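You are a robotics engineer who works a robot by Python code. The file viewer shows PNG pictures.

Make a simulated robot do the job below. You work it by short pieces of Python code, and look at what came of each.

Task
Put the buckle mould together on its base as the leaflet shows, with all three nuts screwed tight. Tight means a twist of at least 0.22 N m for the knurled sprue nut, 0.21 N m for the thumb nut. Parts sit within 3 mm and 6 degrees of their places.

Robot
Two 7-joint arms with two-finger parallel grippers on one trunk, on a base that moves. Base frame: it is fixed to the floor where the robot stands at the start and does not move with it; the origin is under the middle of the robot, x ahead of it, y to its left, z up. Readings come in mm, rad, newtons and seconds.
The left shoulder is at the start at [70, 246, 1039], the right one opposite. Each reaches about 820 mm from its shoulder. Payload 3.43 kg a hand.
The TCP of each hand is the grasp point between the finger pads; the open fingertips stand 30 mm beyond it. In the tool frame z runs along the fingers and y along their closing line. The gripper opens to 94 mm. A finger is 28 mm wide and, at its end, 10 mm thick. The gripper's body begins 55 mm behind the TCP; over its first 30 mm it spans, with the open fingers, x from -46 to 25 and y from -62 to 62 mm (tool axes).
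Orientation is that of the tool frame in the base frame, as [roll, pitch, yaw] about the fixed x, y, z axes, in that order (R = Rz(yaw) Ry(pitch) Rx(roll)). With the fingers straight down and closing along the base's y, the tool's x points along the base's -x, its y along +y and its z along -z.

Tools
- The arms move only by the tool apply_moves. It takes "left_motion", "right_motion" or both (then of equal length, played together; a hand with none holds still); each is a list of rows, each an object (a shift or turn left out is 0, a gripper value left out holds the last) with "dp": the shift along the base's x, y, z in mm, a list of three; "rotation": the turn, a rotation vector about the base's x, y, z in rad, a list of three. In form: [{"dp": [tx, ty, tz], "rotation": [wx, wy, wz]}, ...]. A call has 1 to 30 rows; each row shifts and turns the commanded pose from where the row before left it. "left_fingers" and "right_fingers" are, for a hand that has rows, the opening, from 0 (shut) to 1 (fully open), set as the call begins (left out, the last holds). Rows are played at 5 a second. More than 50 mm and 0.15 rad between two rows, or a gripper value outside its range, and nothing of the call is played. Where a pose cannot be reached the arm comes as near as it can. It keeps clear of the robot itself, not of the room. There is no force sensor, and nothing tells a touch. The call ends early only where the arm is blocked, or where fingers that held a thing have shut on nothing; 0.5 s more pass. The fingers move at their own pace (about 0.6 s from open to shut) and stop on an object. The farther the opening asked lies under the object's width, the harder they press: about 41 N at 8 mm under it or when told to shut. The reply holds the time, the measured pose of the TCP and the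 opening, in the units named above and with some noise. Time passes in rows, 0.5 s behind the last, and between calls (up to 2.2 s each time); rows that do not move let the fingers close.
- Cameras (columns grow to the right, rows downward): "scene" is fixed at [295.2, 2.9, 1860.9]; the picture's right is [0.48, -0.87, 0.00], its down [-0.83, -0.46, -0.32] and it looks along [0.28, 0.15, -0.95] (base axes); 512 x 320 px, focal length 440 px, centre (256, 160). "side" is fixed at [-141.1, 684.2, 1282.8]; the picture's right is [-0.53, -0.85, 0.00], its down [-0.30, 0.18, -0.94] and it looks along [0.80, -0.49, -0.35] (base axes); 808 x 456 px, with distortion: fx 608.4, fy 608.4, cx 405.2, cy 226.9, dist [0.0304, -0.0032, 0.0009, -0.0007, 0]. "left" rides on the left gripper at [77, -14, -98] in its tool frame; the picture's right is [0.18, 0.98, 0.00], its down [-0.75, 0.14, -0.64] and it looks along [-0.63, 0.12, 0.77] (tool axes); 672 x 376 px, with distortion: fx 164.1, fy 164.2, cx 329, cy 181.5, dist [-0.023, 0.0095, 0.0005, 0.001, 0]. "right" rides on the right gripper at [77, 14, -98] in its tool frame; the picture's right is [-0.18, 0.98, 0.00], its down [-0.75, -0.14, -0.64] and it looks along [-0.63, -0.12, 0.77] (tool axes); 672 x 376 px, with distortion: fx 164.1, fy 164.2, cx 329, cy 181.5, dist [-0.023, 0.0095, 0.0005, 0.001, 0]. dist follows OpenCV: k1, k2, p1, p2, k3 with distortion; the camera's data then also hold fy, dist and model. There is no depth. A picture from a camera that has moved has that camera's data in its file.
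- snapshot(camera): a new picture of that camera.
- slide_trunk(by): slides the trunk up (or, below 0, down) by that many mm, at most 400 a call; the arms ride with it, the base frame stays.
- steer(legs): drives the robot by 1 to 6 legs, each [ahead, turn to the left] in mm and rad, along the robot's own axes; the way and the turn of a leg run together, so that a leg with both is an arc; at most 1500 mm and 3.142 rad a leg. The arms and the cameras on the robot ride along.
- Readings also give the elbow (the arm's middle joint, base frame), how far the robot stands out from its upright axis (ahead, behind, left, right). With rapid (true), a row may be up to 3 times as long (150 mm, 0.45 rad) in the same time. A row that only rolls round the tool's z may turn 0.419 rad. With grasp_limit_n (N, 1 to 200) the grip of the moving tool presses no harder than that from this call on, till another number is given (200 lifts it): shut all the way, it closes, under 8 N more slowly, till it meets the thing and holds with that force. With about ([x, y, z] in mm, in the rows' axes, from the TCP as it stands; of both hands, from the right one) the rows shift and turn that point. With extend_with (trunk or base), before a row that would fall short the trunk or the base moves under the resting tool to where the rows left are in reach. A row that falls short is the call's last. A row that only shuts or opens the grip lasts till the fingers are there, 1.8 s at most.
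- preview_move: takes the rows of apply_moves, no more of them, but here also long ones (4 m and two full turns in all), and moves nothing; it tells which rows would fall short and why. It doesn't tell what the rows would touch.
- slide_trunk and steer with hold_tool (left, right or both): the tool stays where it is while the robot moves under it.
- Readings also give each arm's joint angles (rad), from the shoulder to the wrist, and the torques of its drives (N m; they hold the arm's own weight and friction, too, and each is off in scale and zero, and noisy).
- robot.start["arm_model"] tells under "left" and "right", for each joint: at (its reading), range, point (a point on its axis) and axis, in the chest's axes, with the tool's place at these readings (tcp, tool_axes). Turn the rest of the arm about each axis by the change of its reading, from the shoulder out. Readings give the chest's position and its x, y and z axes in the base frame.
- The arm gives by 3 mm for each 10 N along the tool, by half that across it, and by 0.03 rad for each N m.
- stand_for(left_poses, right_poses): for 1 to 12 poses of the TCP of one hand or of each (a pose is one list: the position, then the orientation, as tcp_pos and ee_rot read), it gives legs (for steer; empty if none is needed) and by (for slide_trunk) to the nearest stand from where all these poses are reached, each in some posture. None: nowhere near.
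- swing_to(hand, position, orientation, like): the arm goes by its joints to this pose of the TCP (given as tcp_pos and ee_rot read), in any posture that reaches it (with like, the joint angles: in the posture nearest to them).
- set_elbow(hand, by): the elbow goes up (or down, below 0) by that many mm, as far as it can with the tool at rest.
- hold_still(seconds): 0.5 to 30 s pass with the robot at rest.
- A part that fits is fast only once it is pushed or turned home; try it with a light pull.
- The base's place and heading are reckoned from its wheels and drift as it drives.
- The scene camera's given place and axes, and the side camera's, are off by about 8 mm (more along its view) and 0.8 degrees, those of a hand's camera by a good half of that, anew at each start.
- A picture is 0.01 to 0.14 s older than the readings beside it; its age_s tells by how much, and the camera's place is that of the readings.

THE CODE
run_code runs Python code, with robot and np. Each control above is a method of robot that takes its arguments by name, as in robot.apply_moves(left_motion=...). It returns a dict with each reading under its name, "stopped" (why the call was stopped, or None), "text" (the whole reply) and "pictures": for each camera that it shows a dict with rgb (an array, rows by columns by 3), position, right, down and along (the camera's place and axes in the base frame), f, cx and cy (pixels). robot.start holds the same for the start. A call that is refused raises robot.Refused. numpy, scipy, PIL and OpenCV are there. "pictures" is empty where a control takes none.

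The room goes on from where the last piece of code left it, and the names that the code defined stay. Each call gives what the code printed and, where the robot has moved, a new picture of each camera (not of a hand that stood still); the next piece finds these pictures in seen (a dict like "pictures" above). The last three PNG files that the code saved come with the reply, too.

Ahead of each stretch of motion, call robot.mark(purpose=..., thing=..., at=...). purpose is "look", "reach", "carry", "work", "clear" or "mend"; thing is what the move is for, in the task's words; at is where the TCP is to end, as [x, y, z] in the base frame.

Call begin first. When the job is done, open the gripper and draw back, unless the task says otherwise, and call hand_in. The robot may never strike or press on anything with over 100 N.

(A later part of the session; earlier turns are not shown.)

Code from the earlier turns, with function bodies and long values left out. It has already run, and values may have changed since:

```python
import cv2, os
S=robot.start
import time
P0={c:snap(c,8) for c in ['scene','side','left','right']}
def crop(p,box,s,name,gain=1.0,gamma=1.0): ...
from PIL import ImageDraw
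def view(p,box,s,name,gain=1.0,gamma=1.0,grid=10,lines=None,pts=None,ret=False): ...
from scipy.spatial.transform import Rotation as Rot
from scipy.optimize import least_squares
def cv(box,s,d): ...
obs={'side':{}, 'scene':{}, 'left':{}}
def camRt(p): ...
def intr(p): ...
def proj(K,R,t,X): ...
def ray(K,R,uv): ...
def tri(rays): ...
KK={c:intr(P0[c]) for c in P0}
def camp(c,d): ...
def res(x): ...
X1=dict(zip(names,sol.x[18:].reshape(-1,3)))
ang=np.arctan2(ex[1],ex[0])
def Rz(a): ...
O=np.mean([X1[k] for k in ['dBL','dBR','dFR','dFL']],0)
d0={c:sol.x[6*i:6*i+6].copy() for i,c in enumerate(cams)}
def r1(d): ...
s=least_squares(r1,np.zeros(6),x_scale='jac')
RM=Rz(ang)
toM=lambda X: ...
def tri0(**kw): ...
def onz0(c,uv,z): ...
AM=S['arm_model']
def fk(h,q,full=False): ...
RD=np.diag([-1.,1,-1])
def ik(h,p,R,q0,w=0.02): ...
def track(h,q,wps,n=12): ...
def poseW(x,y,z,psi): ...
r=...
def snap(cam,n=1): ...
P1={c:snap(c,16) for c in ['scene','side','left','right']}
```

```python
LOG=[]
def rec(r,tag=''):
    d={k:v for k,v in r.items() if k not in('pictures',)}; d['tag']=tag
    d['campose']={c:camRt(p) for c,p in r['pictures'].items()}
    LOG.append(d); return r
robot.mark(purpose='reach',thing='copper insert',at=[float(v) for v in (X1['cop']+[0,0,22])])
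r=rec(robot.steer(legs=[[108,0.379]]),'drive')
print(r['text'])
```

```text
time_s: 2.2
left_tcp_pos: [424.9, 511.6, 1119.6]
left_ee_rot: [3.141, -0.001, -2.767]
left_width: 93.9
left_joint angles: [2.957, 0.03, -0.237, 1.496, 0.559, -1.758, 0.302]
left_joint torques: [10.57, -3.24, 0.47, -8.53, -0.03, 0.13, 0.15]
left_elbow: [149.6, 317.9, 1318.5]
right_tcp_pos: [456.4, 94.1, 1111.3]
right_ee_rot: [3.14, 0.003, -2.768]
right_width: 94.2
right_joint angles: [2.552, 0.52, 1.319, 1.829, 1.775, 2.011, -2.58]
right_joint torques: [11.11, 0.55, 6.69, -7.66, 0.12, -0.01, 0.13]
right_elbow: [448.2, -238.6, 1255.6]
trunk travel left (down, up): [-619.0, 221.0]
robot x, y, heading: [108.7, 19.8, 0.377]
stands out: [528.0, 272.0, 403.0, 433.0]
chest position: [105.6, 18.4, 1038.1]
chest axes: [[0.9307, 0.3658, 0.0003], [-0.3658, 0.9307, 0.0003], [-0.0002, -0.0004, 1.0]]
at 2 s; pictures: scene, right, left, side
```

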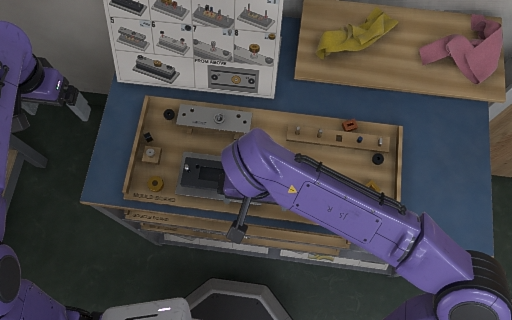

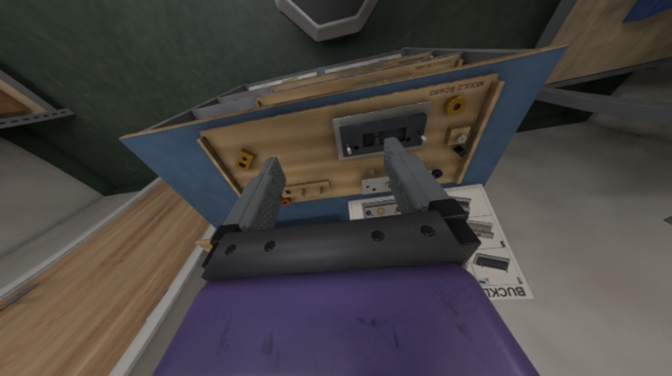

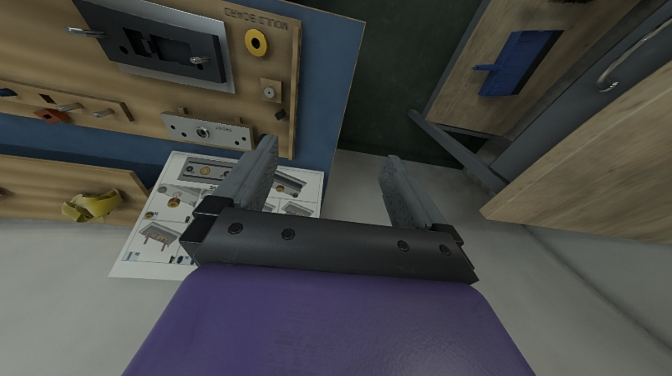

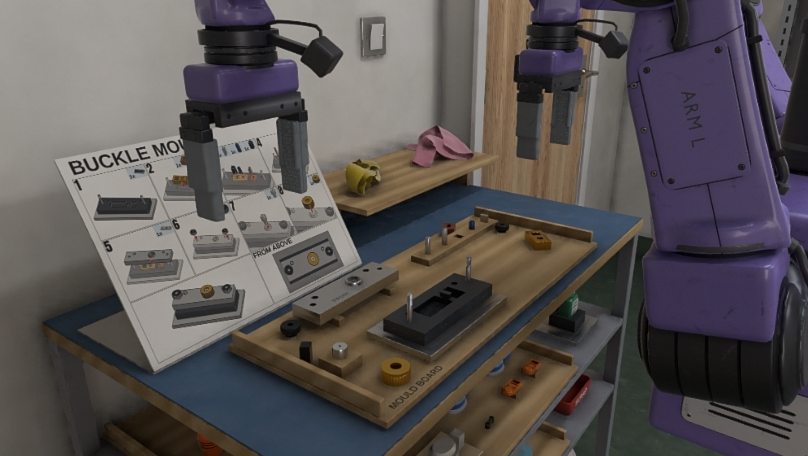

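```python
P2={c:snap(c,8 if c=='left' else 3) for c in ['scene','side','left','right']}
def bp(c,box,s,z,**kw):
    for k,uv in cv(box,s,kw).items(): print(k,onz0(c,uv,z))
bp('scene',(278,110),10,-19.5,rackFL=(84,297),rackFR=(1112,420),rackBR=(1120,268))
bp('scene',(278,110),10,-13.5,b1=(762,843),b2=(940,694),b3=(1030,792),b4=(843,946),c1=(645,128),c2=(765,84),c3=(802,165),c4=(676,207),s1=(895,785),s2=(935,750),s3=(975,795),s4=(938,830),sl1=(692,155),sl2=(760,135))
bp('scene',(278,110),10,-11.5,railB1=(1210,156),railB2=(1252,160),railF1=(1175,1185),railF2=(1218,1190))
bp('scene',(278,110),10,-33.3,back=(600,80))
bp('left',(270,15),8,-17,k1=(640,638),k2=(801,607),k3=(804,772),k4=(660,800))
bp('side',(222,255),7,-17,k1=(980,697),k2=(838,792),k3=(672,722))
bp('left',(270,15),8,-4.3,k1=(778,870),k2=(816,838),k3=(842,868),k4=(800,905))
bp('side',(222,255),7,-4.3,k1=(545,648),k2=(612,647),k3=(626,607),k4=(560,606))
print('boss',tri0(side=cv((222,255),7,dict(a=(923,172)))['a'],left=cv((270,15),8,dict(a=(275,1180)))['a'],scene=cv((165,95),10,dict(a=(542,233)))['a']))
bp('side',(355,245),9,10,k1=(757,423),k2=(792,403),k3=(872,428),k4=(845,445))
view(P2['left'],(0,0,330,180),5,'a.png',1.5,0.75)
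view(P2['scene'],(115,85,200,170),12,'b.png',1.5,0.75)
view(P2['left'],(100,140,330,285),6,'c.png',1.3,0.9)
```

```text
rackFL [143.91 118.24 -19.5 ]
rackFR [396.69 118.96 -19.5 ]
rackBR [397.19 159.37 -19.5 ]
b1 [317.41  -0.52 -13.5 ]
b2 [357.11  41.58 -13.5 ]
b3 [379.33  20.2  -13.5 ]
b4 [337.67 -22.82 -13.5 ]
c1 [277.25 178.99 -13.5 ]
c2 [306.09 194.84 -13.5 ]
c3 [316.53 174.07 -13.5 ]
c4 [286.33 158.73 -13.5 ]
s1 [347.67  17.73 -13.5 ]
s2 [356.61  27.57 -13.5 ]
s3 [366.51  17.76 -13.5 ]
s4 [358.27   8.08 -13.5 ]
sl1 [289.32 173.21 -13.5 ]
sl2 [305.71 180.82 -13.5 ]
railB1 [416.06 188.73 -11.5 ]
railB2 [426.38 189.01 -11.5 ]
railF1 [415.63 -69.32 -11.5 ]
railF2 [425.4  -69.18 -11.5 ]
back [267.86 199.93 -33.3 ]
k1 [-158.58   15.22  -17.  ]
k2 [-198.99   15.79  -17.  ]
k3 [-198.32   56.4   -17.  ]
k4 [-159.42   56.44  -17.  ]
k1 [-156.81   17.69  -17.  ]
k2 [-194.84   18.28  -17.  ]
k3 [-195.92   58.02  -17.  ]
k1 [-188.15   76.86   -4.3 ]
k2 [-198.58   70.     -4.3 ]
k3 [-205.31   79.59   -4.3 ]
k4 [-193.68   87.92   -4.3 ]
k1 [-205.68   79.56   -4.3 ]
k2 [-198.31   69.84   -4.3 ]
k3 [-186.97   77.57   -4.3 ]
k4 [-193.86   87.81   -4.3 ]
boss [-26.97 143.65   3.31]
k1 [ 4.19  5.97 10.  ]
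k2 [13.52  5.32 10.  ]
k3 [ 13.57 -10.15  10.  ]
k4 [ 5.96 -9.86 10.  ]
at 2 s; pictures: a.png, b.png, c.png
```

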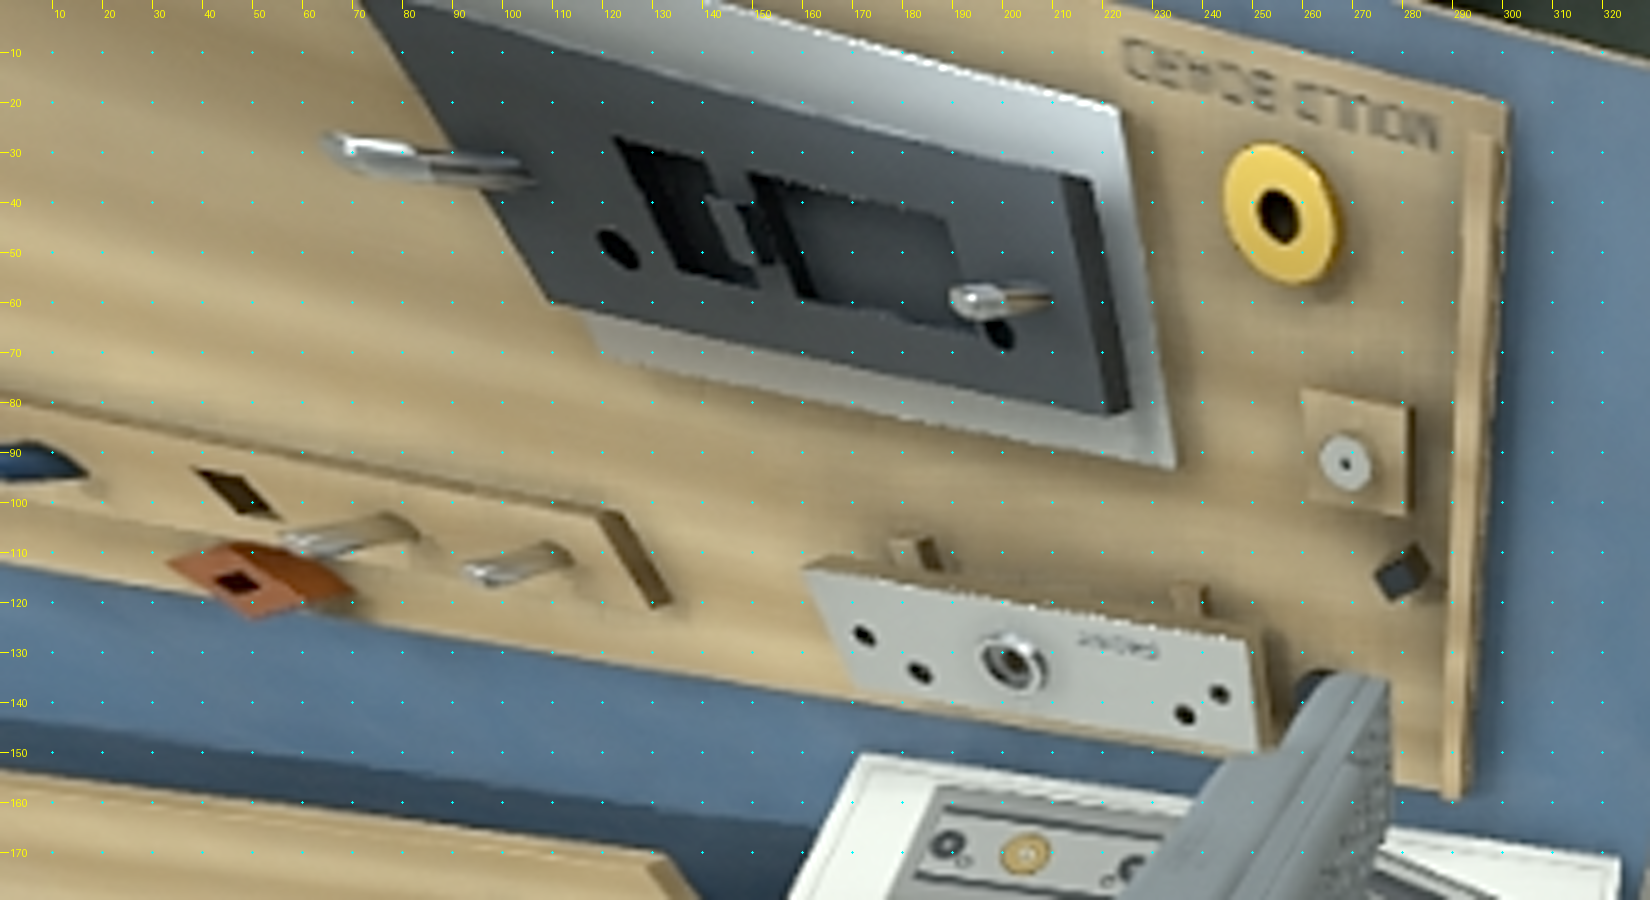

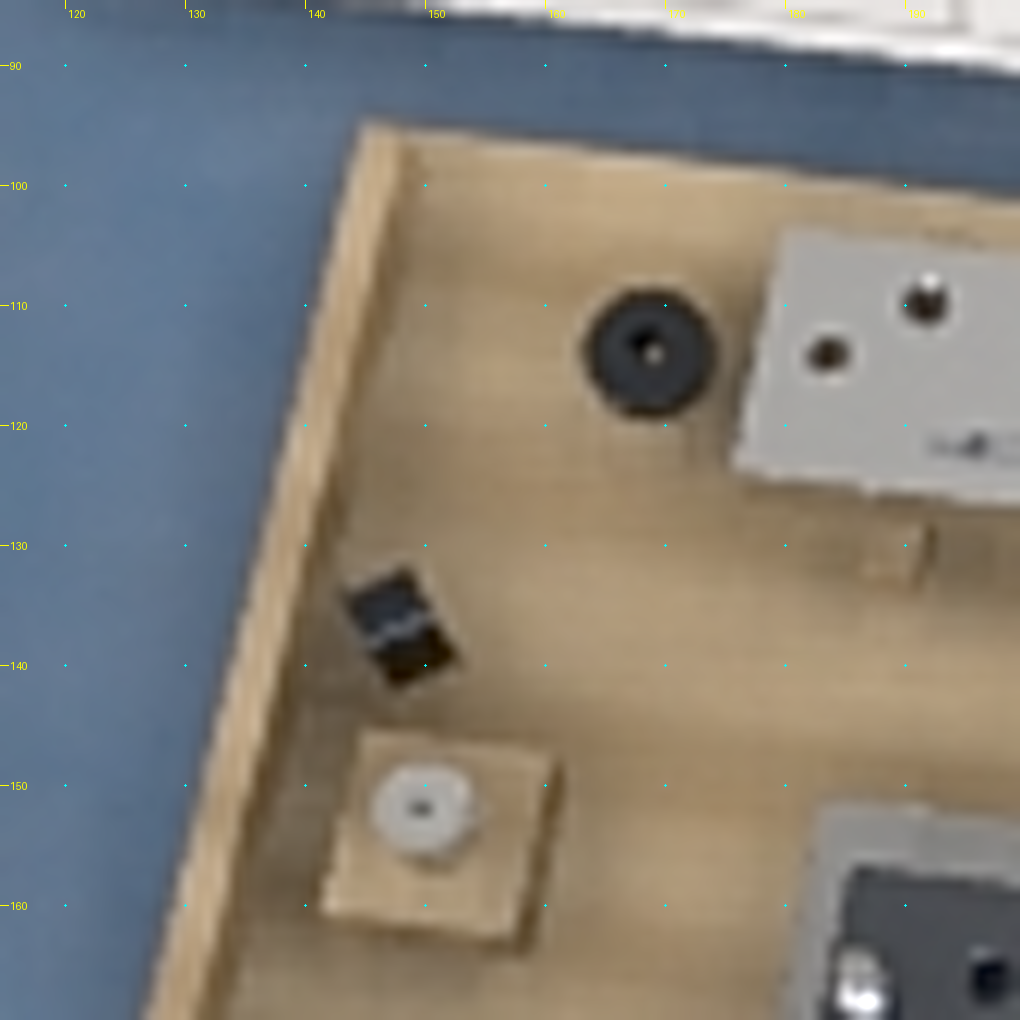

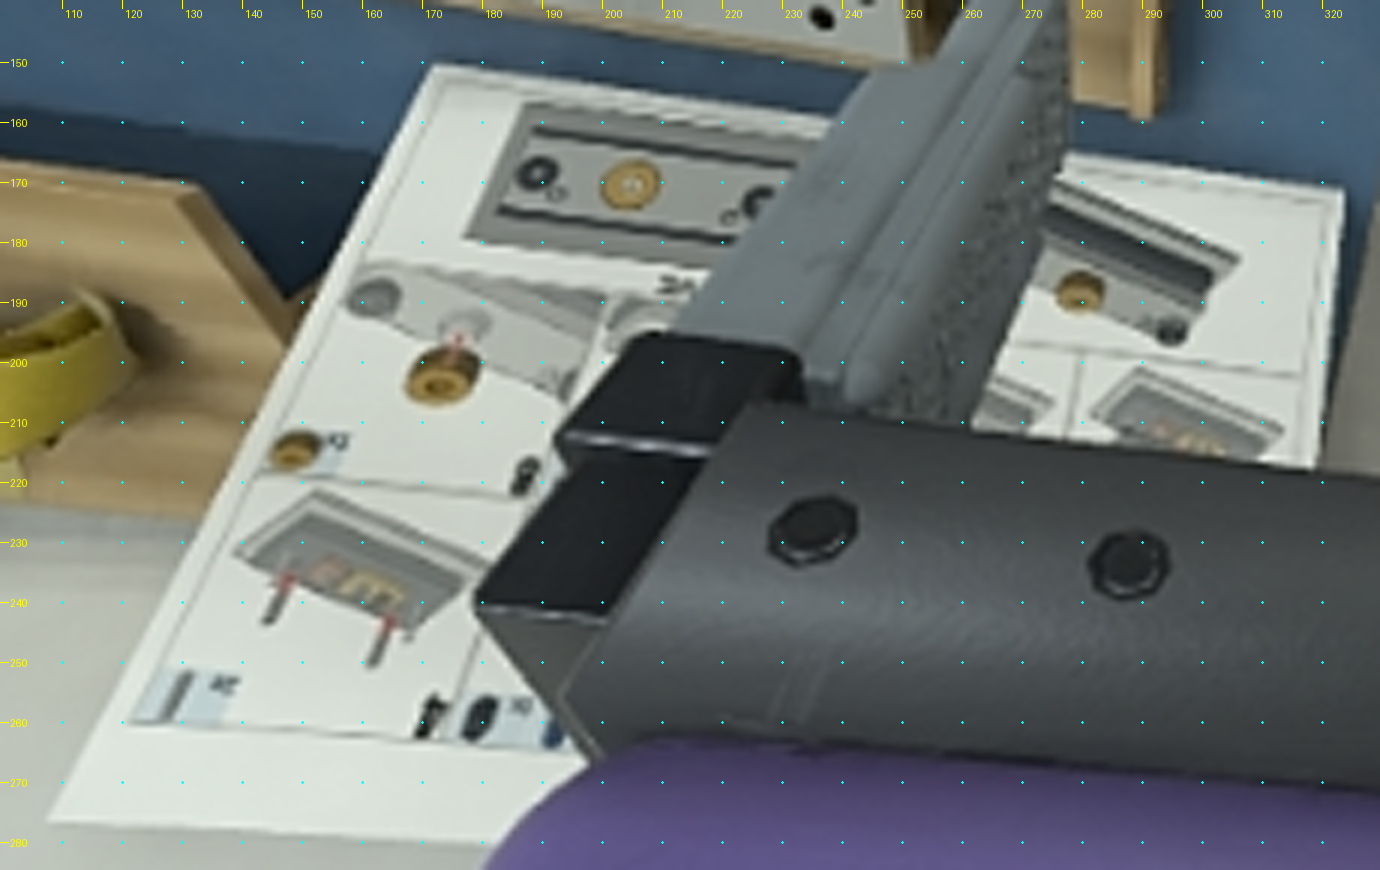

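```python
src=r'''
import re
from scipy.ndimage import map_coordinates, gaussian_filter1d
from scipy.spatial import cKDTree
G={};PR={};POSE={};OBJ={};VIEWS=[];READ=[]
def par(n,v,s=2.0): G[n]=float(v); PR[n]=(float(v),float(s))
def pars(s=2.0,**kw):
    for k,v in kw.items(): par(k,v,s)
SUF=['x','y','z','a','rx','ry']
def newpose(key,v,sig,parent=None,zexpr=None):
    for k,a,b in zip(SUF,v,sig): par(key+'_'+k,a,b)
    POSE[key]=dict(parent=parent,z=compile(zexpr,'z','eval') if zexpr else None,zdeps=re.findall(r'[A-Za-z_]\w*',zexpr) if zexpr else [])
    return key
def pv(key): return np.array([G[key+'_'+k] for k in SUF])
def rv2R(w):
    w=np.asarray(w,float); return cv2.Rodrigues(w)[0]
def v2T(v): return rv2R([v[4],v[5],0])@Rz(v[3]),np.array(v[:3],float)
def T2v(R,t,near=0):
    z=R[:,2]; ax=np.cross([0,0,1.],z); s=np.linalg.norm(ax); w=ax*(np.arctan2(s,z[2])/s if s>1e-12 else 1)
    Q=rv2R(w).T@R; a=np.arctan2(Q[1,0],Q[0,0]); a=near+(a-near+np.pi)%(2*np.pi)-np.pi
    return np.r_[t,a,w[0],w[1]]
def Tof(key,M=None):
    R,t=v2T(pv(key)); P=POSE[key]
    if P['z'] is not None: t[2]+=eval(P['z'],{},G)
    if P['parent']:
        pk=M[P['parent']]; R2,t2=Tof(pk,M); return R2@R,R2@t+t2
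    return R,t
def deps(key,M):
    P=POSE[key]; d=[key+'_'+k for k in SUF]+P['zdeps']
    if P['parent']: d+=deps(M[P['parent']],M)
    return list(dict.fromkeys(d))
HT=Rz(np.pi/2)@RD
CAMR={}
def camT(cam,M):
    R,t=Tof('cam_'+cam,M); return R@CAMR[cam],t
def prim(obj,kind,spec,use='tvb',w=1.0,name=None):
    OBJ.setdefault(obj,[]).append(dict(kind=kind,code=compile('('+spec+')','s','eval'),deps=list(dict.fromkeys(re.findall(r'[A-Za-z_]\w*',spec))),use=use,w=w,spec=spec))
def spec(p,M):
    return np.array(eval(p['code'],{'WL':G[M['WL']],'WR':G[M['WR']]},G),float)
def loc(s,N): return np.c_[s[0]+N[:,0]*s[2]/2,s[1]+N[:,1]*s[3]/2,s[4]+N[:,2]*(s[5]-s[4])]
def edges(p,s,c):
    """visible edges in normalized coords; c camera in object frame"""
    E=[]; k=p['kind']; use=p['use']
    line=lambda a,b:(lambda t:np.outer(1-t,a)+np.outer(t,b))
    top=c[2]>s[5]; bot=c[2]<s[4]
    if k in('box','rect'):
        C=[(-1,-1),(1,-1),(1,1),(-1,1)]
        f=[c[1]<s[1]-s[3]/2,c[0]>s[0]+s[2]/2,c[1]>s[1]+s[3]/2,c[0]<s[0]-s[2]/2]
        for i in range(4):
            a,b=C[i],C[(i+1)%4]
            if k=='rect':
                if top: E.append((line([*a,1],[*b,1]),'t' in use,1.0))
                continue
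            if top or f[i]: E.append((line([*a,1],[*b,1]),'t' in use and not('s' in use and top and f[i]),0.5 if top and f[i] else 1.0))
            if bot or f[i]: E.append((line([*a,0],[*b,0]),'b' in use,0.7))
            if f[i] or f[i-1]: E.append((line([*a,0],[*a,1]),'v' in use and not('s' in use and f[i] and f[i-1]),0.5 if f[i] and f[i-1] else 1.0))
    else:
        arc=lambda a,b,z:(lambda t:np.c_[np.cos(a+(b-a)*t),np.sin(a+(b-a)*t),z+0*t])
        d=np.hypot(c[0]-s[0],c[1]-s[1]); ph=np.arctan2(c[1]-s[1],c[0]-s[0]); r=s[2]/2
        if k=='circ' or d<=r:
            if top: E.append((arc(0,2*np.pi,1),'t' in use,1.0))
        else:
            al=np.arccos(r/d)
            if top: E.append((arc(ph+al,ph+2*np.pi-al,1),'t' in use,1.0))
            E.append((arc(ph-al,ph+al,1),'t' in use and 's' not in use,0.5))
            E.append((arc(ph-al,ph+al,0),'b' in use,0.7))
            for g in(ph-al,ph+al): E.append((line([np.cos(g),np.sin(g),0],[np.cos(g),np.sin(g),1]),'v' in use,1.0))
    return E
def hit(kind,s,c,X,m=-0.25):
    d=c-X; lo=np.zeros(len(X))+1e-4; hi=np.ones(len(X))
    d=np.where(np.abs(d)<1e-9,1e-9,d)
    B=[(s[0]-s[2]/2-m,s[0]+s[2]/2+m),(s[1]-s[3]/2-m,s[1]+s[3]/2+m),(s[4]-m,s[5]+m)]
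    for i in ([0,1,2] if kind=='box' else [2]):
        a=(B[i][0]-X[:,i])/d[:,i]; b=(B[i][1]-X[:,i])/d[:,i]
        lo=np.maximum(lo,np.minimum(a,b)); hi=np.minimum(hi,np.maximum(a,b))
    if kind=='cyl':
        q=X[:,:2]-s[:2]; A=(d[:,:2]**2).sum(1); Bq=(q*d[:,:2]).sum(1); Cq=(q**2).sum(1)-(s[2]/2+m)**2
        D=Bq*Bq-A*Cq; ok=D>0; D=np.sqrt(np.maximum(D,0))
        lo=np.maximum(lo,(-Bq-D)/A); hi=np.where(ok,np.minimum(hi,(-Bq+D)/A),-1)
    return hi>lo
def mkmask(cam,pic):
    a=pic['rgb'].astype(np.float32); H,W=a.shape[:2]; b=cv2.GaussianBlur(a,(0,0),1)
    m=((b[...,2]>b[...,1]*1.25+3)&(b[...,0]>b[...,1]*1.07)&(b[...,2]>b[...,0]*1.12)).astype(np.uint8)
    m=cv2.morphologyEx(m,cv2.MORPH_OPEN,np.ones((3,3),np.uint8))
    m=cv2.morphologyEx(m,cv2.MORPH_CLOSE,np.ones((15,15),np.uint8)); m=cv2.dilate(m,np.ones((7,7),np.uint8))
    if cam=='left': cv2.fillPoly(m,[np.array([(118,376),(176,280),(190,262),(174,240),(203,191),(236,194),(238,205),(428,225),(432,219),(454,221),(468,243),(484,282),(542,376)])],1)
    if cam=='right': cv2.fillPoly(m,[np.array([(148,376),(197,277),(207,241),(219,221),(243,220),(245,226),(424,207),(428,197),(456,194),(486,243),(468,266),(536,376)])],1)
    return m
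def sample(V,step=1.5):
    M=V['M']; K=KK[V['cam']]; Rc,tc=camT(V['cam'],M); H,W=V['mask'].shape
    Ts={o:Tof(M[o],M) for o in OBJ if M.get(o)}
    sp={(o,i):spec(p,M) for o in Ts for i,p in enumerate(OBJ[o])}
    out=[]; eid=0; tt=np.linspace(0,1,41)
    for o,(R,t) in Ts.items():
        c=R.T@(tc-t)
        for i,p in enumerate(OBJ[o]):
            if p['use']=='-': continue
            s=sp[o,i]
            for fn,use,w in edges(p,s,c):
                X=loc(s,fn(tt))@R.T+t; cc=(X-tc)@Rc
                ok=(cc[:,2]>10)&(np.hypot(cc[:,0],cc[:,1])<2.6*cc[:,2])
                if ok.sum()<2: continue
                uv=proj(K,Rc,tc,X[ok]); L=np.r_[0,np.cumsum(np.linalg.norm(np.diff(uv,axis=0),axis=1))]
                n=int(min(L[-1]/step,400))
                if n<1: continue
                ts=np.interp((np.arange(n)+.5)/n*L[-1],L,tt[ok])
                N=fn(ts); X=loc(s,N)@R.T+t; X2=loc(s,fn(ts+1e-4))@R.T+t
                out.append((o,i,eid,N,X,X2,use and o not in V.get('skip',()),w*p['w'])); eid+=1
    keys=list(sp); cat=lambda f:np.concatenate([f(e) for e in out])
    D=dict(k=cat(lambda e:np.full(len(e[3]),keys.index((e[0],e[1])))),e=cat(lambda e:np.full(len(e[3]),e[2])),N=cat(lambda e:e[3]),X=cat(lambda e:e[4]),use=cat(lambda e:np.full(len(e[3]),e[6])),w=cat(lambda e:np.full(len(e[3]),e[7])))
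    uv=proj(K,Rc,tc,D['X']); tg=proj(K,Rc,tc,cat(lambda e:e[5]))-uv; tg/=np.linalg.norm(tg,axis=1,keepdims=True)+1e-15
    D['uv']=uv; D['n']=np.c_[-tg[:,1],tg[:,0]]
    ok=(uv[:,0]>3)&(uv[:,0]<W-4)&(uv[:,1]>3)&(uv[:,1]<H-4)
    ok[ok]=V['mask'][uv[ok,1].round().astype(int),uv[ok,0].round().astype(int)]==0
    D={k:v[ok] for k,v in D.items()}; vis=np.ones(len(D['k']),bool)
    own=np.array([k[0] for k in keys])[D['k']]
    for o,(R,t) in Ts.items():
        c=R.T@(tc-t); XL=(D['X']-t)@R
        for i,p in enumerate(OBJ[o]):
            if p['kind'] in('box','cyl') and not(p['use']=='-' and o==V['cam']):
                vis&=~(hit(p['kind'],sp[o,i],c,XL,3 if p['use']=='-' else -0.25)&(D['k']!=keys.index((o,i))))
    D={k:v[vis] for k,v in D.items()}
    return D,keys
def measure(V,rad=2.0,near=1.9):
    D,keys=sample(V); V['all']=D['uv'].copy()
    prs=cKDTree(D['uv']).query_pairs(near,output_type='ndarray')
    use=D['use'].copy()
    if len(prs):
        a,b=prs.T; df=D['e'][a]!=D['e'][b]; dd=D['uv'][a]-D['uv'][b]
        use[a[df&(np.abs((dd*D['n'][a]).sum(1))>0.55)]]=False; use[b[df&(np.abs((dd*D['n'][b]).sum(1))>0.55)]]=False
    D={k:v[use] for k,v in D.items()}
    h=0.2; ss=np.arange(-rad-1.4,rad+1.401,h); n=D['n']; tg=np.c_[n[:,1],-n[:,0]]
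    img=V['img']; prof=0
    for o in(-0.6,0,0.6):
        Q=(D['uv'][:,None,:]+ss[None,:,None]*n[:,None,:]+o*tg[:,None,:])
        prof=prof+np.stack([map_coordinates(img[ch],[Q[...,1],Q[...,0]],order=3,prefilter=False,mode='nearest') for ch in range(3)],-1)/3
    gr=gaussian_filter1d(prof,0.35/h,axis=1,order=1,mode='nearest')/h
    lum=gr.mean(2,keepdims=True); gr=lum+2.0*(gr-lum)
    g=np.linalg.norm(gr,axis=2)/1.732
    pk=np.zeros_like(g,bool); pk[:,1:-1]=(g[:,1:-1]>=g[:,:-2])&(g[:,1:-1]>g[:,2:]); pk&=np.abs(ss)<=rad
    sc=np.where(pk,g*np.exp(-0.5*(ss/(0.6*rad))**2),0); j=np.clip(sc.argmax(1),1,len(ss)-2); I=np.arange(len(j))
    g0,g1,g2=g[I,j-1],g[I,j],g[I,j+1]; off=ss[j]+h*np.clip(0.5*(g0-g2)/(g0-2*g1+g2-1e-9),-1,1)
    ok=(sc.max(1)>0)&(g1>3.0)
    D['m']=D['uv']+off[:,None]*n; D['sig']=(0.22+1.2/np.maximum(g1,1))/D['w']; D['g']=g1
    D={k:v[ok] for k,v in D.items()}
    cnt=np.bincount(D['e']); D['cw']=1/(1+cnt[D['e']]/10.)
    V['D']=D; V['keys']=keys
def linear(V):
    M=V['M'];D=V['D'];keys=V['keys'];K=KK[V['cam']];Rc,tc=camT(V['cam'],M); n=len(D['k'])
    X=np.zeros((n,3)); XL=np.zeros((n,3)); Ts={}; grp={}; og={}
    for ki in np.unique(D['k']):
        o,i=keys[ki]; I=np.where(D['k']==ki)[0]; grp[ki]=I; og.setdefault(o,[]).append(I)
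        if o not in Ts: Ts[o]=Tof(M[o],M)
        XL[I]=loc(spec(OBJ[o][i],M),D['N'][I]); X[I]=XL[I]@Ts[o][0].T+Ts[o][1]
    uv=proj(K,Rc,tc,X); r=((uv-D['m'])*D['n']).sum(1)
    g=np.stack([((proj(K,Rc,tc,X+e*1e-3)-uv)*D['n']).sum(1)/1e-3 for e in np.eye(3)],1)
    J={}; e=1e-6
    def add(nm,I,dX): J.setdefault(nm,np.zeros(n))[I]+=(g[I]*dX).sum(1)/e
    XC=(X-tc)@Rc
    for nm in deps('cam_'+V['cam'],M):
        v=G[nm];G[nm]=v+e; R2,t2=camT(V['cam'],M); G[nm]=v; add(nm,slice(None),-(XC@(R2-Rc).T+t2-tc))
    for o,Is in og.items():
        I=np.concatenate(Is)
        for nm in deps(M[o],M):
            if PR[nm][1]<=0: continue
            v=G[nm];G[nm]=v+e; R2,t2=Tof(M[o],M); G[nm]=v; add(nm,I,XL[I]@(R2-Ts[o][0]).T+t2-Ts[o][1])
    for ki,I in grp.items():
        o,i=keys[ki];p=OBJ[o][i]
        for nm in p['deps']:
            nm=M[nm] if nm in('WL','WR') else nm
            v=G[nm];G[nm]=v+e; s=spec(p,M); G[nm]=v; add(nm,I,(loc(s,D['N'][I])-XL[I])@Ts[o][0].T)
    nms=[k for k in J if PR[k][1]>0]; A=np.stack([J[k] for k in nms],1)
    z=r/D['sig']; w=D['cw']/D['sig']**2/(1+(z/V.get('c',1.2))**2)*V.get('w',1)
    V['lin']=(nms,np.array([G[k] for k in nms]),A.T@(A*w[:,None]),A.T@(w*r)); V['r']=r
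def readres(e):
    Rb,tb=Tof(e['B']); R,t=v2T(e['v']); v=pv(e['key'])
    return (v-T2v(Rb@R,Rb@t+tb,v[3]))/e['sig']
EXTRA=[]
def solve():
    global COV,IDX
    nms=[k for k in G if PR[k][1]>0]; IDX={k:i for i,k in enumerate(nms)}; x=np.array([G[k] for k in nms])
    iw=np.array([1/PR[k][1]**2 for k in nms]); Hh=np.diag(iw); b=iw*(x-np.array([PR[k][0] for k in nms]))
    for V in VIEWS:
        if 'lin' not in V or V.get('off'): continue
        ns,x0,h,g=V['lin']; I=np.array([IDX[k] for k in ns]); Hh[np.ix_(I,I)]+=h; b[I]+=g+h@(x[I]-x0)
    for e in READ+EXTRA:
        f=e.get('f',readres)
        ns=[k for k in (e['deps'] if 'deps' in e else deps(e['key'],None)+deps(e['B'],None)) if k in IDX]; r=f(e); A=[]
        for nm in ns:
            v=G[nm];G[nm]=v+1e-6;A.append((f(e)-r)/1e-6);G[nm]=v
        A=np.array(A).T; I=np.array([IDX[k] for k in ns]); Hh[np.ix_(I,I)]+=A.T@A; b[I]+=A.T@r
    sc=1/np.sqrt(np.diag(Hh)); COV=np.linalg.inv(Hh*sc*sc[:,None])*sc*sc[:,None]; dx=-COV@b
    for k,d in zip(nms,dx): G[k]+=d
def fit(views,rads=(3,2,1.5,1.2),it=3):
    for rad in rads:
        for V in views: measure(V,rad); V['c']=1.2 if rad<2.1 else 3.0
        for _ in range(it):
            for V in views: linear(V)
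            solve()
def sd(k): return float(np.sqrt(COV[IDX[k],IDX[k]])) if k in IDX else 0.
from scipy.ndimage import spline_filter
def addview(cam,pic,M,**kw):
    V=dict(cam=cam,pic=pic,M=dict(M),mask=mkmask(cam,pic),img=[spline_filter(pic['f32'][...,c],3,output=np.float32) for c in range(3)],**kw); VIEWS.append(V); return V
def show(V,box,s,name,gain=1.4,gamma=0.75,meas=True,ret=False):
    H,W=V['mask'].shape; box=[int(max(0,box[0])),int(max(0,box[1])),int(min(W,box[2])),int(min(H,box[3]))]
    im=view(V['pic'],box,s,name,gain,gamma,grid=0,ret=True); d=ImageDraw.Draw(im)
    f=lambda q:((q[0]-box[0]+0.5)*s-0.5,(q[1]-box[1]+0.5)*s-0.5)
    D,_=sample(V,step=3./s)
    for q in D['uv']: d.point([f(q)],fill=(255,0,0))
    if meas and 'D' in V:
        for q in V['D']['m']:
            x,y=f(q); d.rectangle([x-.5,y-.5,x+.5,y+.5],fill=(0,255,0))
    if ret: return im
    im.save(name)
def pp(key):
    u=np.array([1,1,1,57.296,57.296,57.296]); print(key,pv(key)*u,'+-',np.array([sd(key+'_'+k) for k in SUF])*u)
def rd2v(r,h,near=0):
    return T2v(RM.T@Rot.from_euler('xyz',r[h+'_ee_rot']).as_matrix()@HT.T,toM(r[h+'_tcp_pos']),near)
'''
open('ba.py','w').write(src); exec(src)
model=r'''
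pars(zb=-33.3,bo_x=99.2,bo_y=60.5,bo_l=653.5,bo_w=279,bo_t=9,ra_h=22,ra_t=10,ra_w=258,rk_x=270.5,rk_y=139.3,rk_l=253,rk_w=41,rk_h=14,rs_x=272.5,rs_l=13.5,rs_w=15.5,bk_l=40,bk_h=16,bk_x=-178.3,bk_y=35.5)
prim('board','box','bo_x,bo_y,bo_l,bo_w,zb-bo_t,zb','tv')
prim('board','box','bo_x-bo_l/2+ra_t/2,bo_y,ra_t,ra_w,zb,zb+ra_h','tv')
prim('board','box','bo_x+bo_l/2-ra_t/2,bo_y,ra_t,ra_w,zb,zb+ra_h','tvb')
prim('board','box','rk_x,rk_y,rk_l,rk_w,zb,zb+rk_h')
prim('board','rect','rs_x,rk_y,rs_l,rs_w,zb,zb+rk_h')
prim('board','box','bk_x,bk_y,bk_l,bk_l,zb,zb+bk_h')
pars(ba_l=207,ba_w=109,dk_h=21,dk_l=181.5,dk_w=69,p1_x=-21.5,p1_l=58,p_w=32,p2_x=31.3,p2_l=24.5,p2_w=32,dh_x=58.5,dh_y=14,dh_d=10.5,st_x=76,st_d=8,st_h=41.5,rn_x=13,rn_l=9,rn_w=16,rn_h=8,pk_d=10)
prim('mould','box','0,0,ba_l,ba_w,zb,-dk_h','t',0.6)
prim('mould','box','0,0,dk_l,dk_w,-dk_h,0')
prim('mould','rect','p1_x,0,p1_l,p_w,-10,0'); prim('mould','rect','p2_x,0,p2_l,p2_w,-10,0')
prim('mould','circ','-dh_x,dh_y,dh_d,dh_d,-10,0'); prim('mould','circ','dh_x,dh_y,dh_d,dh_d,-10,0')
prim('mould','cyl','-st_x,0,st_d,st_d,0,st_h','v',0.5); prim('mould','cyl','st_x,0,st_d,st_d,0,st_h','v',0.5)
prim('mould','box','rn_x,0,rn_l,rn_w,0,rn_h',w=0.6)
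pars(tp_l=182.5,tp_w=55.5,tp_h=19,tp_z=12.3,ts_d=9,td_d=10.5,bs_x=12.6,bs_d=22,bs_h=6,bs_i=14)
prim('top','box','0,0,tp_l,tp_w,0,tp_h')
for sg in '-+':
    prim('top','circ',sg+'st_x,0,ts_d,ts_d,0,tp_h'); prim('top','circ',sg+'dh_x,dh_y,td_d,td_d,0,tp_h')
prim('top','cyl','bs_x,0,bs_d,bs_d,tp_h,tp_h+bs_h','',0.4)
pars(br_l=57,br_w=31,in_h=20,sq_x=-11.5,sq_l=13,sq_w=15,ro_x=11.5,ro_d=11,cp_l=23.5,cp_w=31,sl_l=6,sl_w=17,sl_x=0,sl_y=0)
prim('brass','box','0,0,br_l,br_w,0,in_h'); prim('brass','rect','sq_x,0,sq_l,sq_w,0,in_h',w=0.6); prim('brass','circ','ro_x,0,ro_d,ro_d,0,in_h',w=0.6)
prim('copper','box','0,0,cp_l,cp_w,0,in_h'); prim('copper','rect','sl_x,sl_y,sl_l,sl_w,0,in_h',w=0.6)
pars(k_l=12,k_w=14,co_h=29,bl_d=10,bd_l=5,bd_w=16,dw_d=10,dw_h=45,tn_d=28,tn_h=17.5,tn_z=8,tn_d2=17,tn_i=7.5,bu_d=20,bu_h=17,bu_i=3.5,sn_d=36,sn_h=19,sn_i=13)
prim('black','box','0,0,k_l,k_w,0,co_h'); prim('blue','cyl','0,0,bl_d,bl_d,0,co_h','tvs'); prim('blade','box','0,0,bd_l,bd_w,0,co_h','tv')
for o in('dw1','dw2'): prim(o,'cyl','0,0,dw_d,dw_d,0,dw_h','tvs',0.7)
for o in('nutL','nutR'):
    prim(o,'cyl','0,0,tn_d,tn_d,tn_z,tn_h','tvbs'); prim(o,'cyl','0,0,tn_d2,tn_d2,0,tn_z','vb',0.6); prim(o,'circ','0,0,tn_i,tn_i,0,tn_h')
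prim('bush','cyl','0,0,bu_d,bu_d,0,bu_h','tv'); prim('bush','circ','0,0,bu_i,bu_i,0,bu_h')
prim('snut','cyl','0,0,sn_d,sn_d,0,sn_h','tvbs'); prim('snut','circ','0,0,sn_i,sn_i,0,sn_h')
pars(f_w=25,f_t=10,f_z=-5,f_w2=28,f_t2=15); par('f_tip',-30,0.3)
for h,W in(('left','WL'),('right','WR')):
    for sg in '-+':
        prim(h,'box',sg+'(%s+f_t)/2,0,f_t,f_w,f_tip,f_z'%W,'',0.6)
        prim(h,'box',sg+'(%s+f_t2)/2,0,f_t2,f_w2,f_z,55'%W,'',0.6)
    prim(h,'box','0,0,130,40,53,80','-'); prim(h,'box','0,0,110,60,75,110','-'); prim(h,'cyl','0,0,80,80,100,200','-')
    prim(h,'box','%d,-88,55,65,80,160'%(15 if h=='left' else -15),'-')
'''
exec(model)
d=np.radians
FIX=[0]*6; FL=[3,3,0,0.1,0,0]; RO=[3,3,0,0,0,0]
ST={}
ST['mould']=newpose('mould0',[0]*6,FIX); ST['board']=newpose('board0',[0]*6,[0,0,0,0.003,0,0])
ST['top']=newpose('top0',[-39.4,144.4,0,0,0,0],FL,zexpr='zb+tp_z')
for o,v,sg,z in [('brass',(348.7,9.8,d(-135)),FL,'zb'),('copper',(297,177,d(-63)),FL,'zb'),('black',(-196.3,78.7,d(-55)),FL,'zb'),('blue',(321.7,139,0),RO,'zb'),('blade',(371.5,139.4,0),FL,'zb'),('dw1',(168.6,139.5,0),RO,'zb'),('dw2',(223.2,139.5,0),RO,'zb'),('nutL',(-158,148.4,0),RO,'zb'),('nutR',(370.4,97.2,0),RO,'zb'),('bush',(-178.3,35.2,0),RO,'zb+bk_h'),('snut',(-154.5,-35.6,0),RO,'zb')]:
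    ST[o]=newpose(o+'0',[v[0],v[1],0,v[2],0,0],sg,zexpr=z)
for c in('side','scene'):
    R,t=camRt(P0[c]); CAMR[c]=RM.T@R; newpose('cam_'+c,list(toM(t))+[0,0,0],[7,7,7,.01,.01,.01])
    R2,t2=camp(c,d0[c]); v=T2v(RM.T@R2@CAMR[c].T,toM(t2))
    for k,a in zip(SUF,v): G['cam_%s_%s'%(c,k)]=a
for c,sg in(('left',-1),('right',1)):
    Rt=np.array([[-sg*.1855,.9826,0],[-.7535,-sg*.1420,-.6419],[-.6307,-sg*.1192,.7668]]).T; U,_,Vt=np.linalg.svd(Rt)
    CAMR[c]=HT@U@Vt; newpose('cam_'+c,list(HT@[77,sg*14.5,-98])+[0,0,0],[3,3,3,.006,.006,.006],parent=c)
newpose('B0',[0]*6,[4,4,4,.008,0,0]); newpose('B1',[0]*6,[6,6,4,.015,0,0])
NH=[0]
def hand(r,h,B='B1',near=0):
    NH[0]+=1; key='h%s%d'%(h[0],NH[0]); v=rd2v(r,h,near)
    Rb,tb=Tof(B); R,t=v2T(v); newpose(key,T2v(Rb@R,Rb@t+tb,near),[50,50,50,1,1,1])
    READ.append(dict(key=key,B=B,v=v,sig=np.array([.5,.5,.5,.002,.002,.002]),h=h,r={k:x for k,x in r.items() if k!='pictures'}))
    ST[h]=key; W='W'+h[0].upper(); par(key+'_w',r[h+'_width'],0.5); ST[W]=key+'_w'; return key
hand(S,'left','B0'); hand(S,'right','B0')
VA={c:addview(c,P1[c],ST) for c in P1}
for c in('left','right'):
    R2,t2=camp(c,d0[c]); Rh,th=Tof(ST[c]); v=T2v(Rh.T@RM.T@R2@CAMR[c].T,Rh.T@(toM(t2)-th))
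    for k,a in zip(SUF,v): G['cam_%s_%s'%(c,k)]=a
t=time.time(); fit(list(VA.values()),(2,1.5,1.2)); print(time.time()-t)
hand(LOG[-1],'left'); hand(LOG[-1],'right')
VB={c:addview(c,P2[c],ST) for c in ('left','right')}
fit(list(VB.values()),(4,3,2,1.5)); fit(VIEWS,(1.5,1.2))
for V in VIEWS: print(V['cam'],len(V['r']),np.median(np.abs(V['r'])))
for k in POSE: pp(k)
GEO=[k for k in G if not any(k.startswith(p+'_') for p in POSE)]
def geo(ks=None): print(', '.join('%s %.2f(%.2f)'%(k,G[k],sd(k)) for k in (ks.split() if ks else GEO)))
geo()
show(VA['side'],(220,190,610,440),4,'a.png'); show(VA['left'],(60,10,460,230),4,'b.png'); show(VB['right'],(180,60,520,240),4.5,'c.png')
```

```text
1.2994740009307861
scene 1232 0.1413947335817081
side 1913 0.1462451696858892
left 1491 0.09916405346467769
right 1195 0.14401656279098726
left 1522 0.1096944548439361
right 924 0.11139174984265623
mould0 [0. 0. 0. 0. 0. 0.] +- [0. 0. 0. 0. 0. 0.]
board0 [ 0.    0.    0.   -0.02  0.    0.  ] +- [0.   0.   0.   0.04 0.   0.  ]
top0 [-39.7  144.13   0.    -0.04   0.     0.  ] +- [0.19 0.26 0.   0.08 0.   0.  ]
brass0 [ 349.48    9.45    0.   -134.97    0.      0.  ] +- [0.59 0.29 0.   0.38 0.   0.  ]
copper0 [297.7  177.22   0.   -63.89   0.     0.  ] +- [0.58 0.41 0.   0.73 0.   0.  ]
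black0 [-196.15   78.76    0.    -56.26    0.      0.  ] +- [0.37 0.26 0.   1.15 0.   0.  ]
blue0 [322.53 138.93   0.     0.     0.     0.  ] +- [0.67 0.39 0.   0.   0.   0.  ]
blade0 [372.05 138.83   0.     0.54   0.     0.  ] +- [0.82 0.84 0.   4.71 0.   0.  ]
dw10 [168.41 139.17   0.     0.     0.     0.  ] +- [0.64 0.44 0.   0.   0.   0.  ]
dw20 [223.42 139.19   0.     0.     0.     0.  ] +- [0.6 0.4 0.  0.  0.  0. ]
nutL0 [-158.31  147.64    0.      0.      0.      0.  ] +- [0.36 0.37 0.   0.   0.   0.  ]
nutR0 [371.2   97.36   0.     0.     0.     0.  ] +- [0.65 0.43 0.   0.   0.   0.  ]
bush0 [-178.66   34.49    0.      0.      0.      0.  ] +- [0.33 0.2  0.   0.   0.   0.  ]
snut0 [-154.93  -35.87    0.      0.      0.      0.  ] +- [0.28 0.15 0.   0.   0.   0.  ]
cam_side [-664.29 -431.95  413.13   -0.03    0.27    0.32] +- [1.12 1.   0.92 0.05 0.04 0.02]
cam_scene [ 130.69 -282.64  998.28    0.48   -0.07    0.46] +- [2.3  2.27 1.78 0.06 0.13 0.12]
cam_left [ 15.77 -75.92  97.88  -0.1   -0.24  -0.26] +- [1.84 1.92 1.75 0.21 0.1  0.09]
cam_right [-16.8  -78.39  99.63   0.37  -0.09  -0.2 ] +- [1.89 1.94 1.74 0.21 0.09 0.09]
B0 [-1.36  0.19  1.09  0.07  0.    0.  ] +- [1.89 1.84 1.76 0.21 0.   0.  ]
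B1 [-1.   -0.55  1.55  0.22  0.    0.  ] +- [1.85 1.88 1.77 0.21 0.   0.  ]
hl1 [-119.74    9.06  252.61  -21.67   -0.02    0.02] +- [1.89 1.9  1.76 0.21 0.09 0.08]
hr2 [ 207.2  -252.59  243.36  -21.73    0.15    0.02] +- [1.89 1.96 1.76 0.21 0.09 0.08]
hl3 [-296.48   21.95  252.59   -0.05    0.05    0.03] +- [1.85 1.96 1.77 0.21 0.09 0.08]
hr4 [ 103.74 -101.25  243.79   -0.17    0.15    0.08] +- [1.84 1.97 1.76 0.21 0.09 0.08]
zb -31.44(0.14), bo_x 99.43(0.23), bo_y 59.45(0.15), bo_l 653.23(1.03), bo_w 277.52(0.48), bo_t 9.00(2.00), ra_h 20.86(0.14), ra_t 9.45(0.13), ra_w 256.66(0.49), rk_x 270.82(0.49), rk_y 139.23(0.27), rk_l 253.43(0.56), rk_w 39.84(0.25), rk_h 11.68(0.19), rs_x 273.16(0.51), rs_l 14.38(0.33), rs_w 17.00(0.40), bk_l 39.66(0.15), bk_h 17.49(0.20), bk_x -178.77(0.32), bk_y 34.78(0.15), ba_l 207.28(0.48), ba_w 108.62(0.30), dk_h 19.72(0.17), dk_l 182.01(0.34), dk_w 69.34(0.19), p1_x -21.84(0.15), p1_l 58.43(0.27), p_w 32.30(0.17), p2_x 30.72(0.17), p2_l 24.68(0.30), p2_w 32.31(0.19), dh_x 58.56(0.14), dh_y 14.03(0.11), dh_d 9.54(0.19), st_x 76.70(0.17), st_d 6.75(0.21), st_h 41.51(2.00), rn_x 12.74(0.43), rn_l 8.09(0.64), rn_w 15.72(1.03), rn_h 7.86(0.53), pk_d 10.00(2.00), tp_l 182.91(0.38), tp_w 55.88(0.22), tp_h 17.72(0.22), tp_z 11.90(0.24), ts_d 8.15(0.22), td_d 9.43(0.21), bs_x 12.60(2.00), bs_d 22.00(2.00), bs_h 6.00(2.00), bs_i 14.00(2.00), br_l 57.16(0.38), br_w 31.33(0.24), in_h 17.29(0.20), sq_x -11.36(0.41), sq_l 12.60(0.69), sq_w 14.91(1.22), ro_x 11.24(0.42), ro_d 10.99(0.51), cp_l 23.76(0.27), cp_w 31.68(0.52), sl_l 6.32(0.71), sl_w 16.28(1.47), sl_x -0.12(0.40), sl_y 0.12(0.98), k_l 13.06(0.22), k_w 15.02(0.36), co_h 26.95(0.23), bl_d 11.68(0.24), bd_l 5.66(0.99), bd_w 16.42(1.38), dw_d 9.93(0.23), dw_h 42.67(0.46), tn_d 26.87(0.31), tn_h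 15.59(0.22), tn_z 6.08(0.38), tn_d2 16.96(1.41), tn_i 7.52(0.36), bu_d 18.59(0.20), bu_h 14.39(0.24), bu_i 3.74(0.31), sn_d 36.17(0.16), sn_h 17.16(0.17), sn_i 13.89(0.16), f_w 25.00(2.00), f_t 10.00(2.00), f_z -5.00(2.00), f_w2 28.00(2.00), f_t2 15.00(2.00), f_tip -30.00(0.30)
at 2 s; pictures: a.png, b.png, c.png
```

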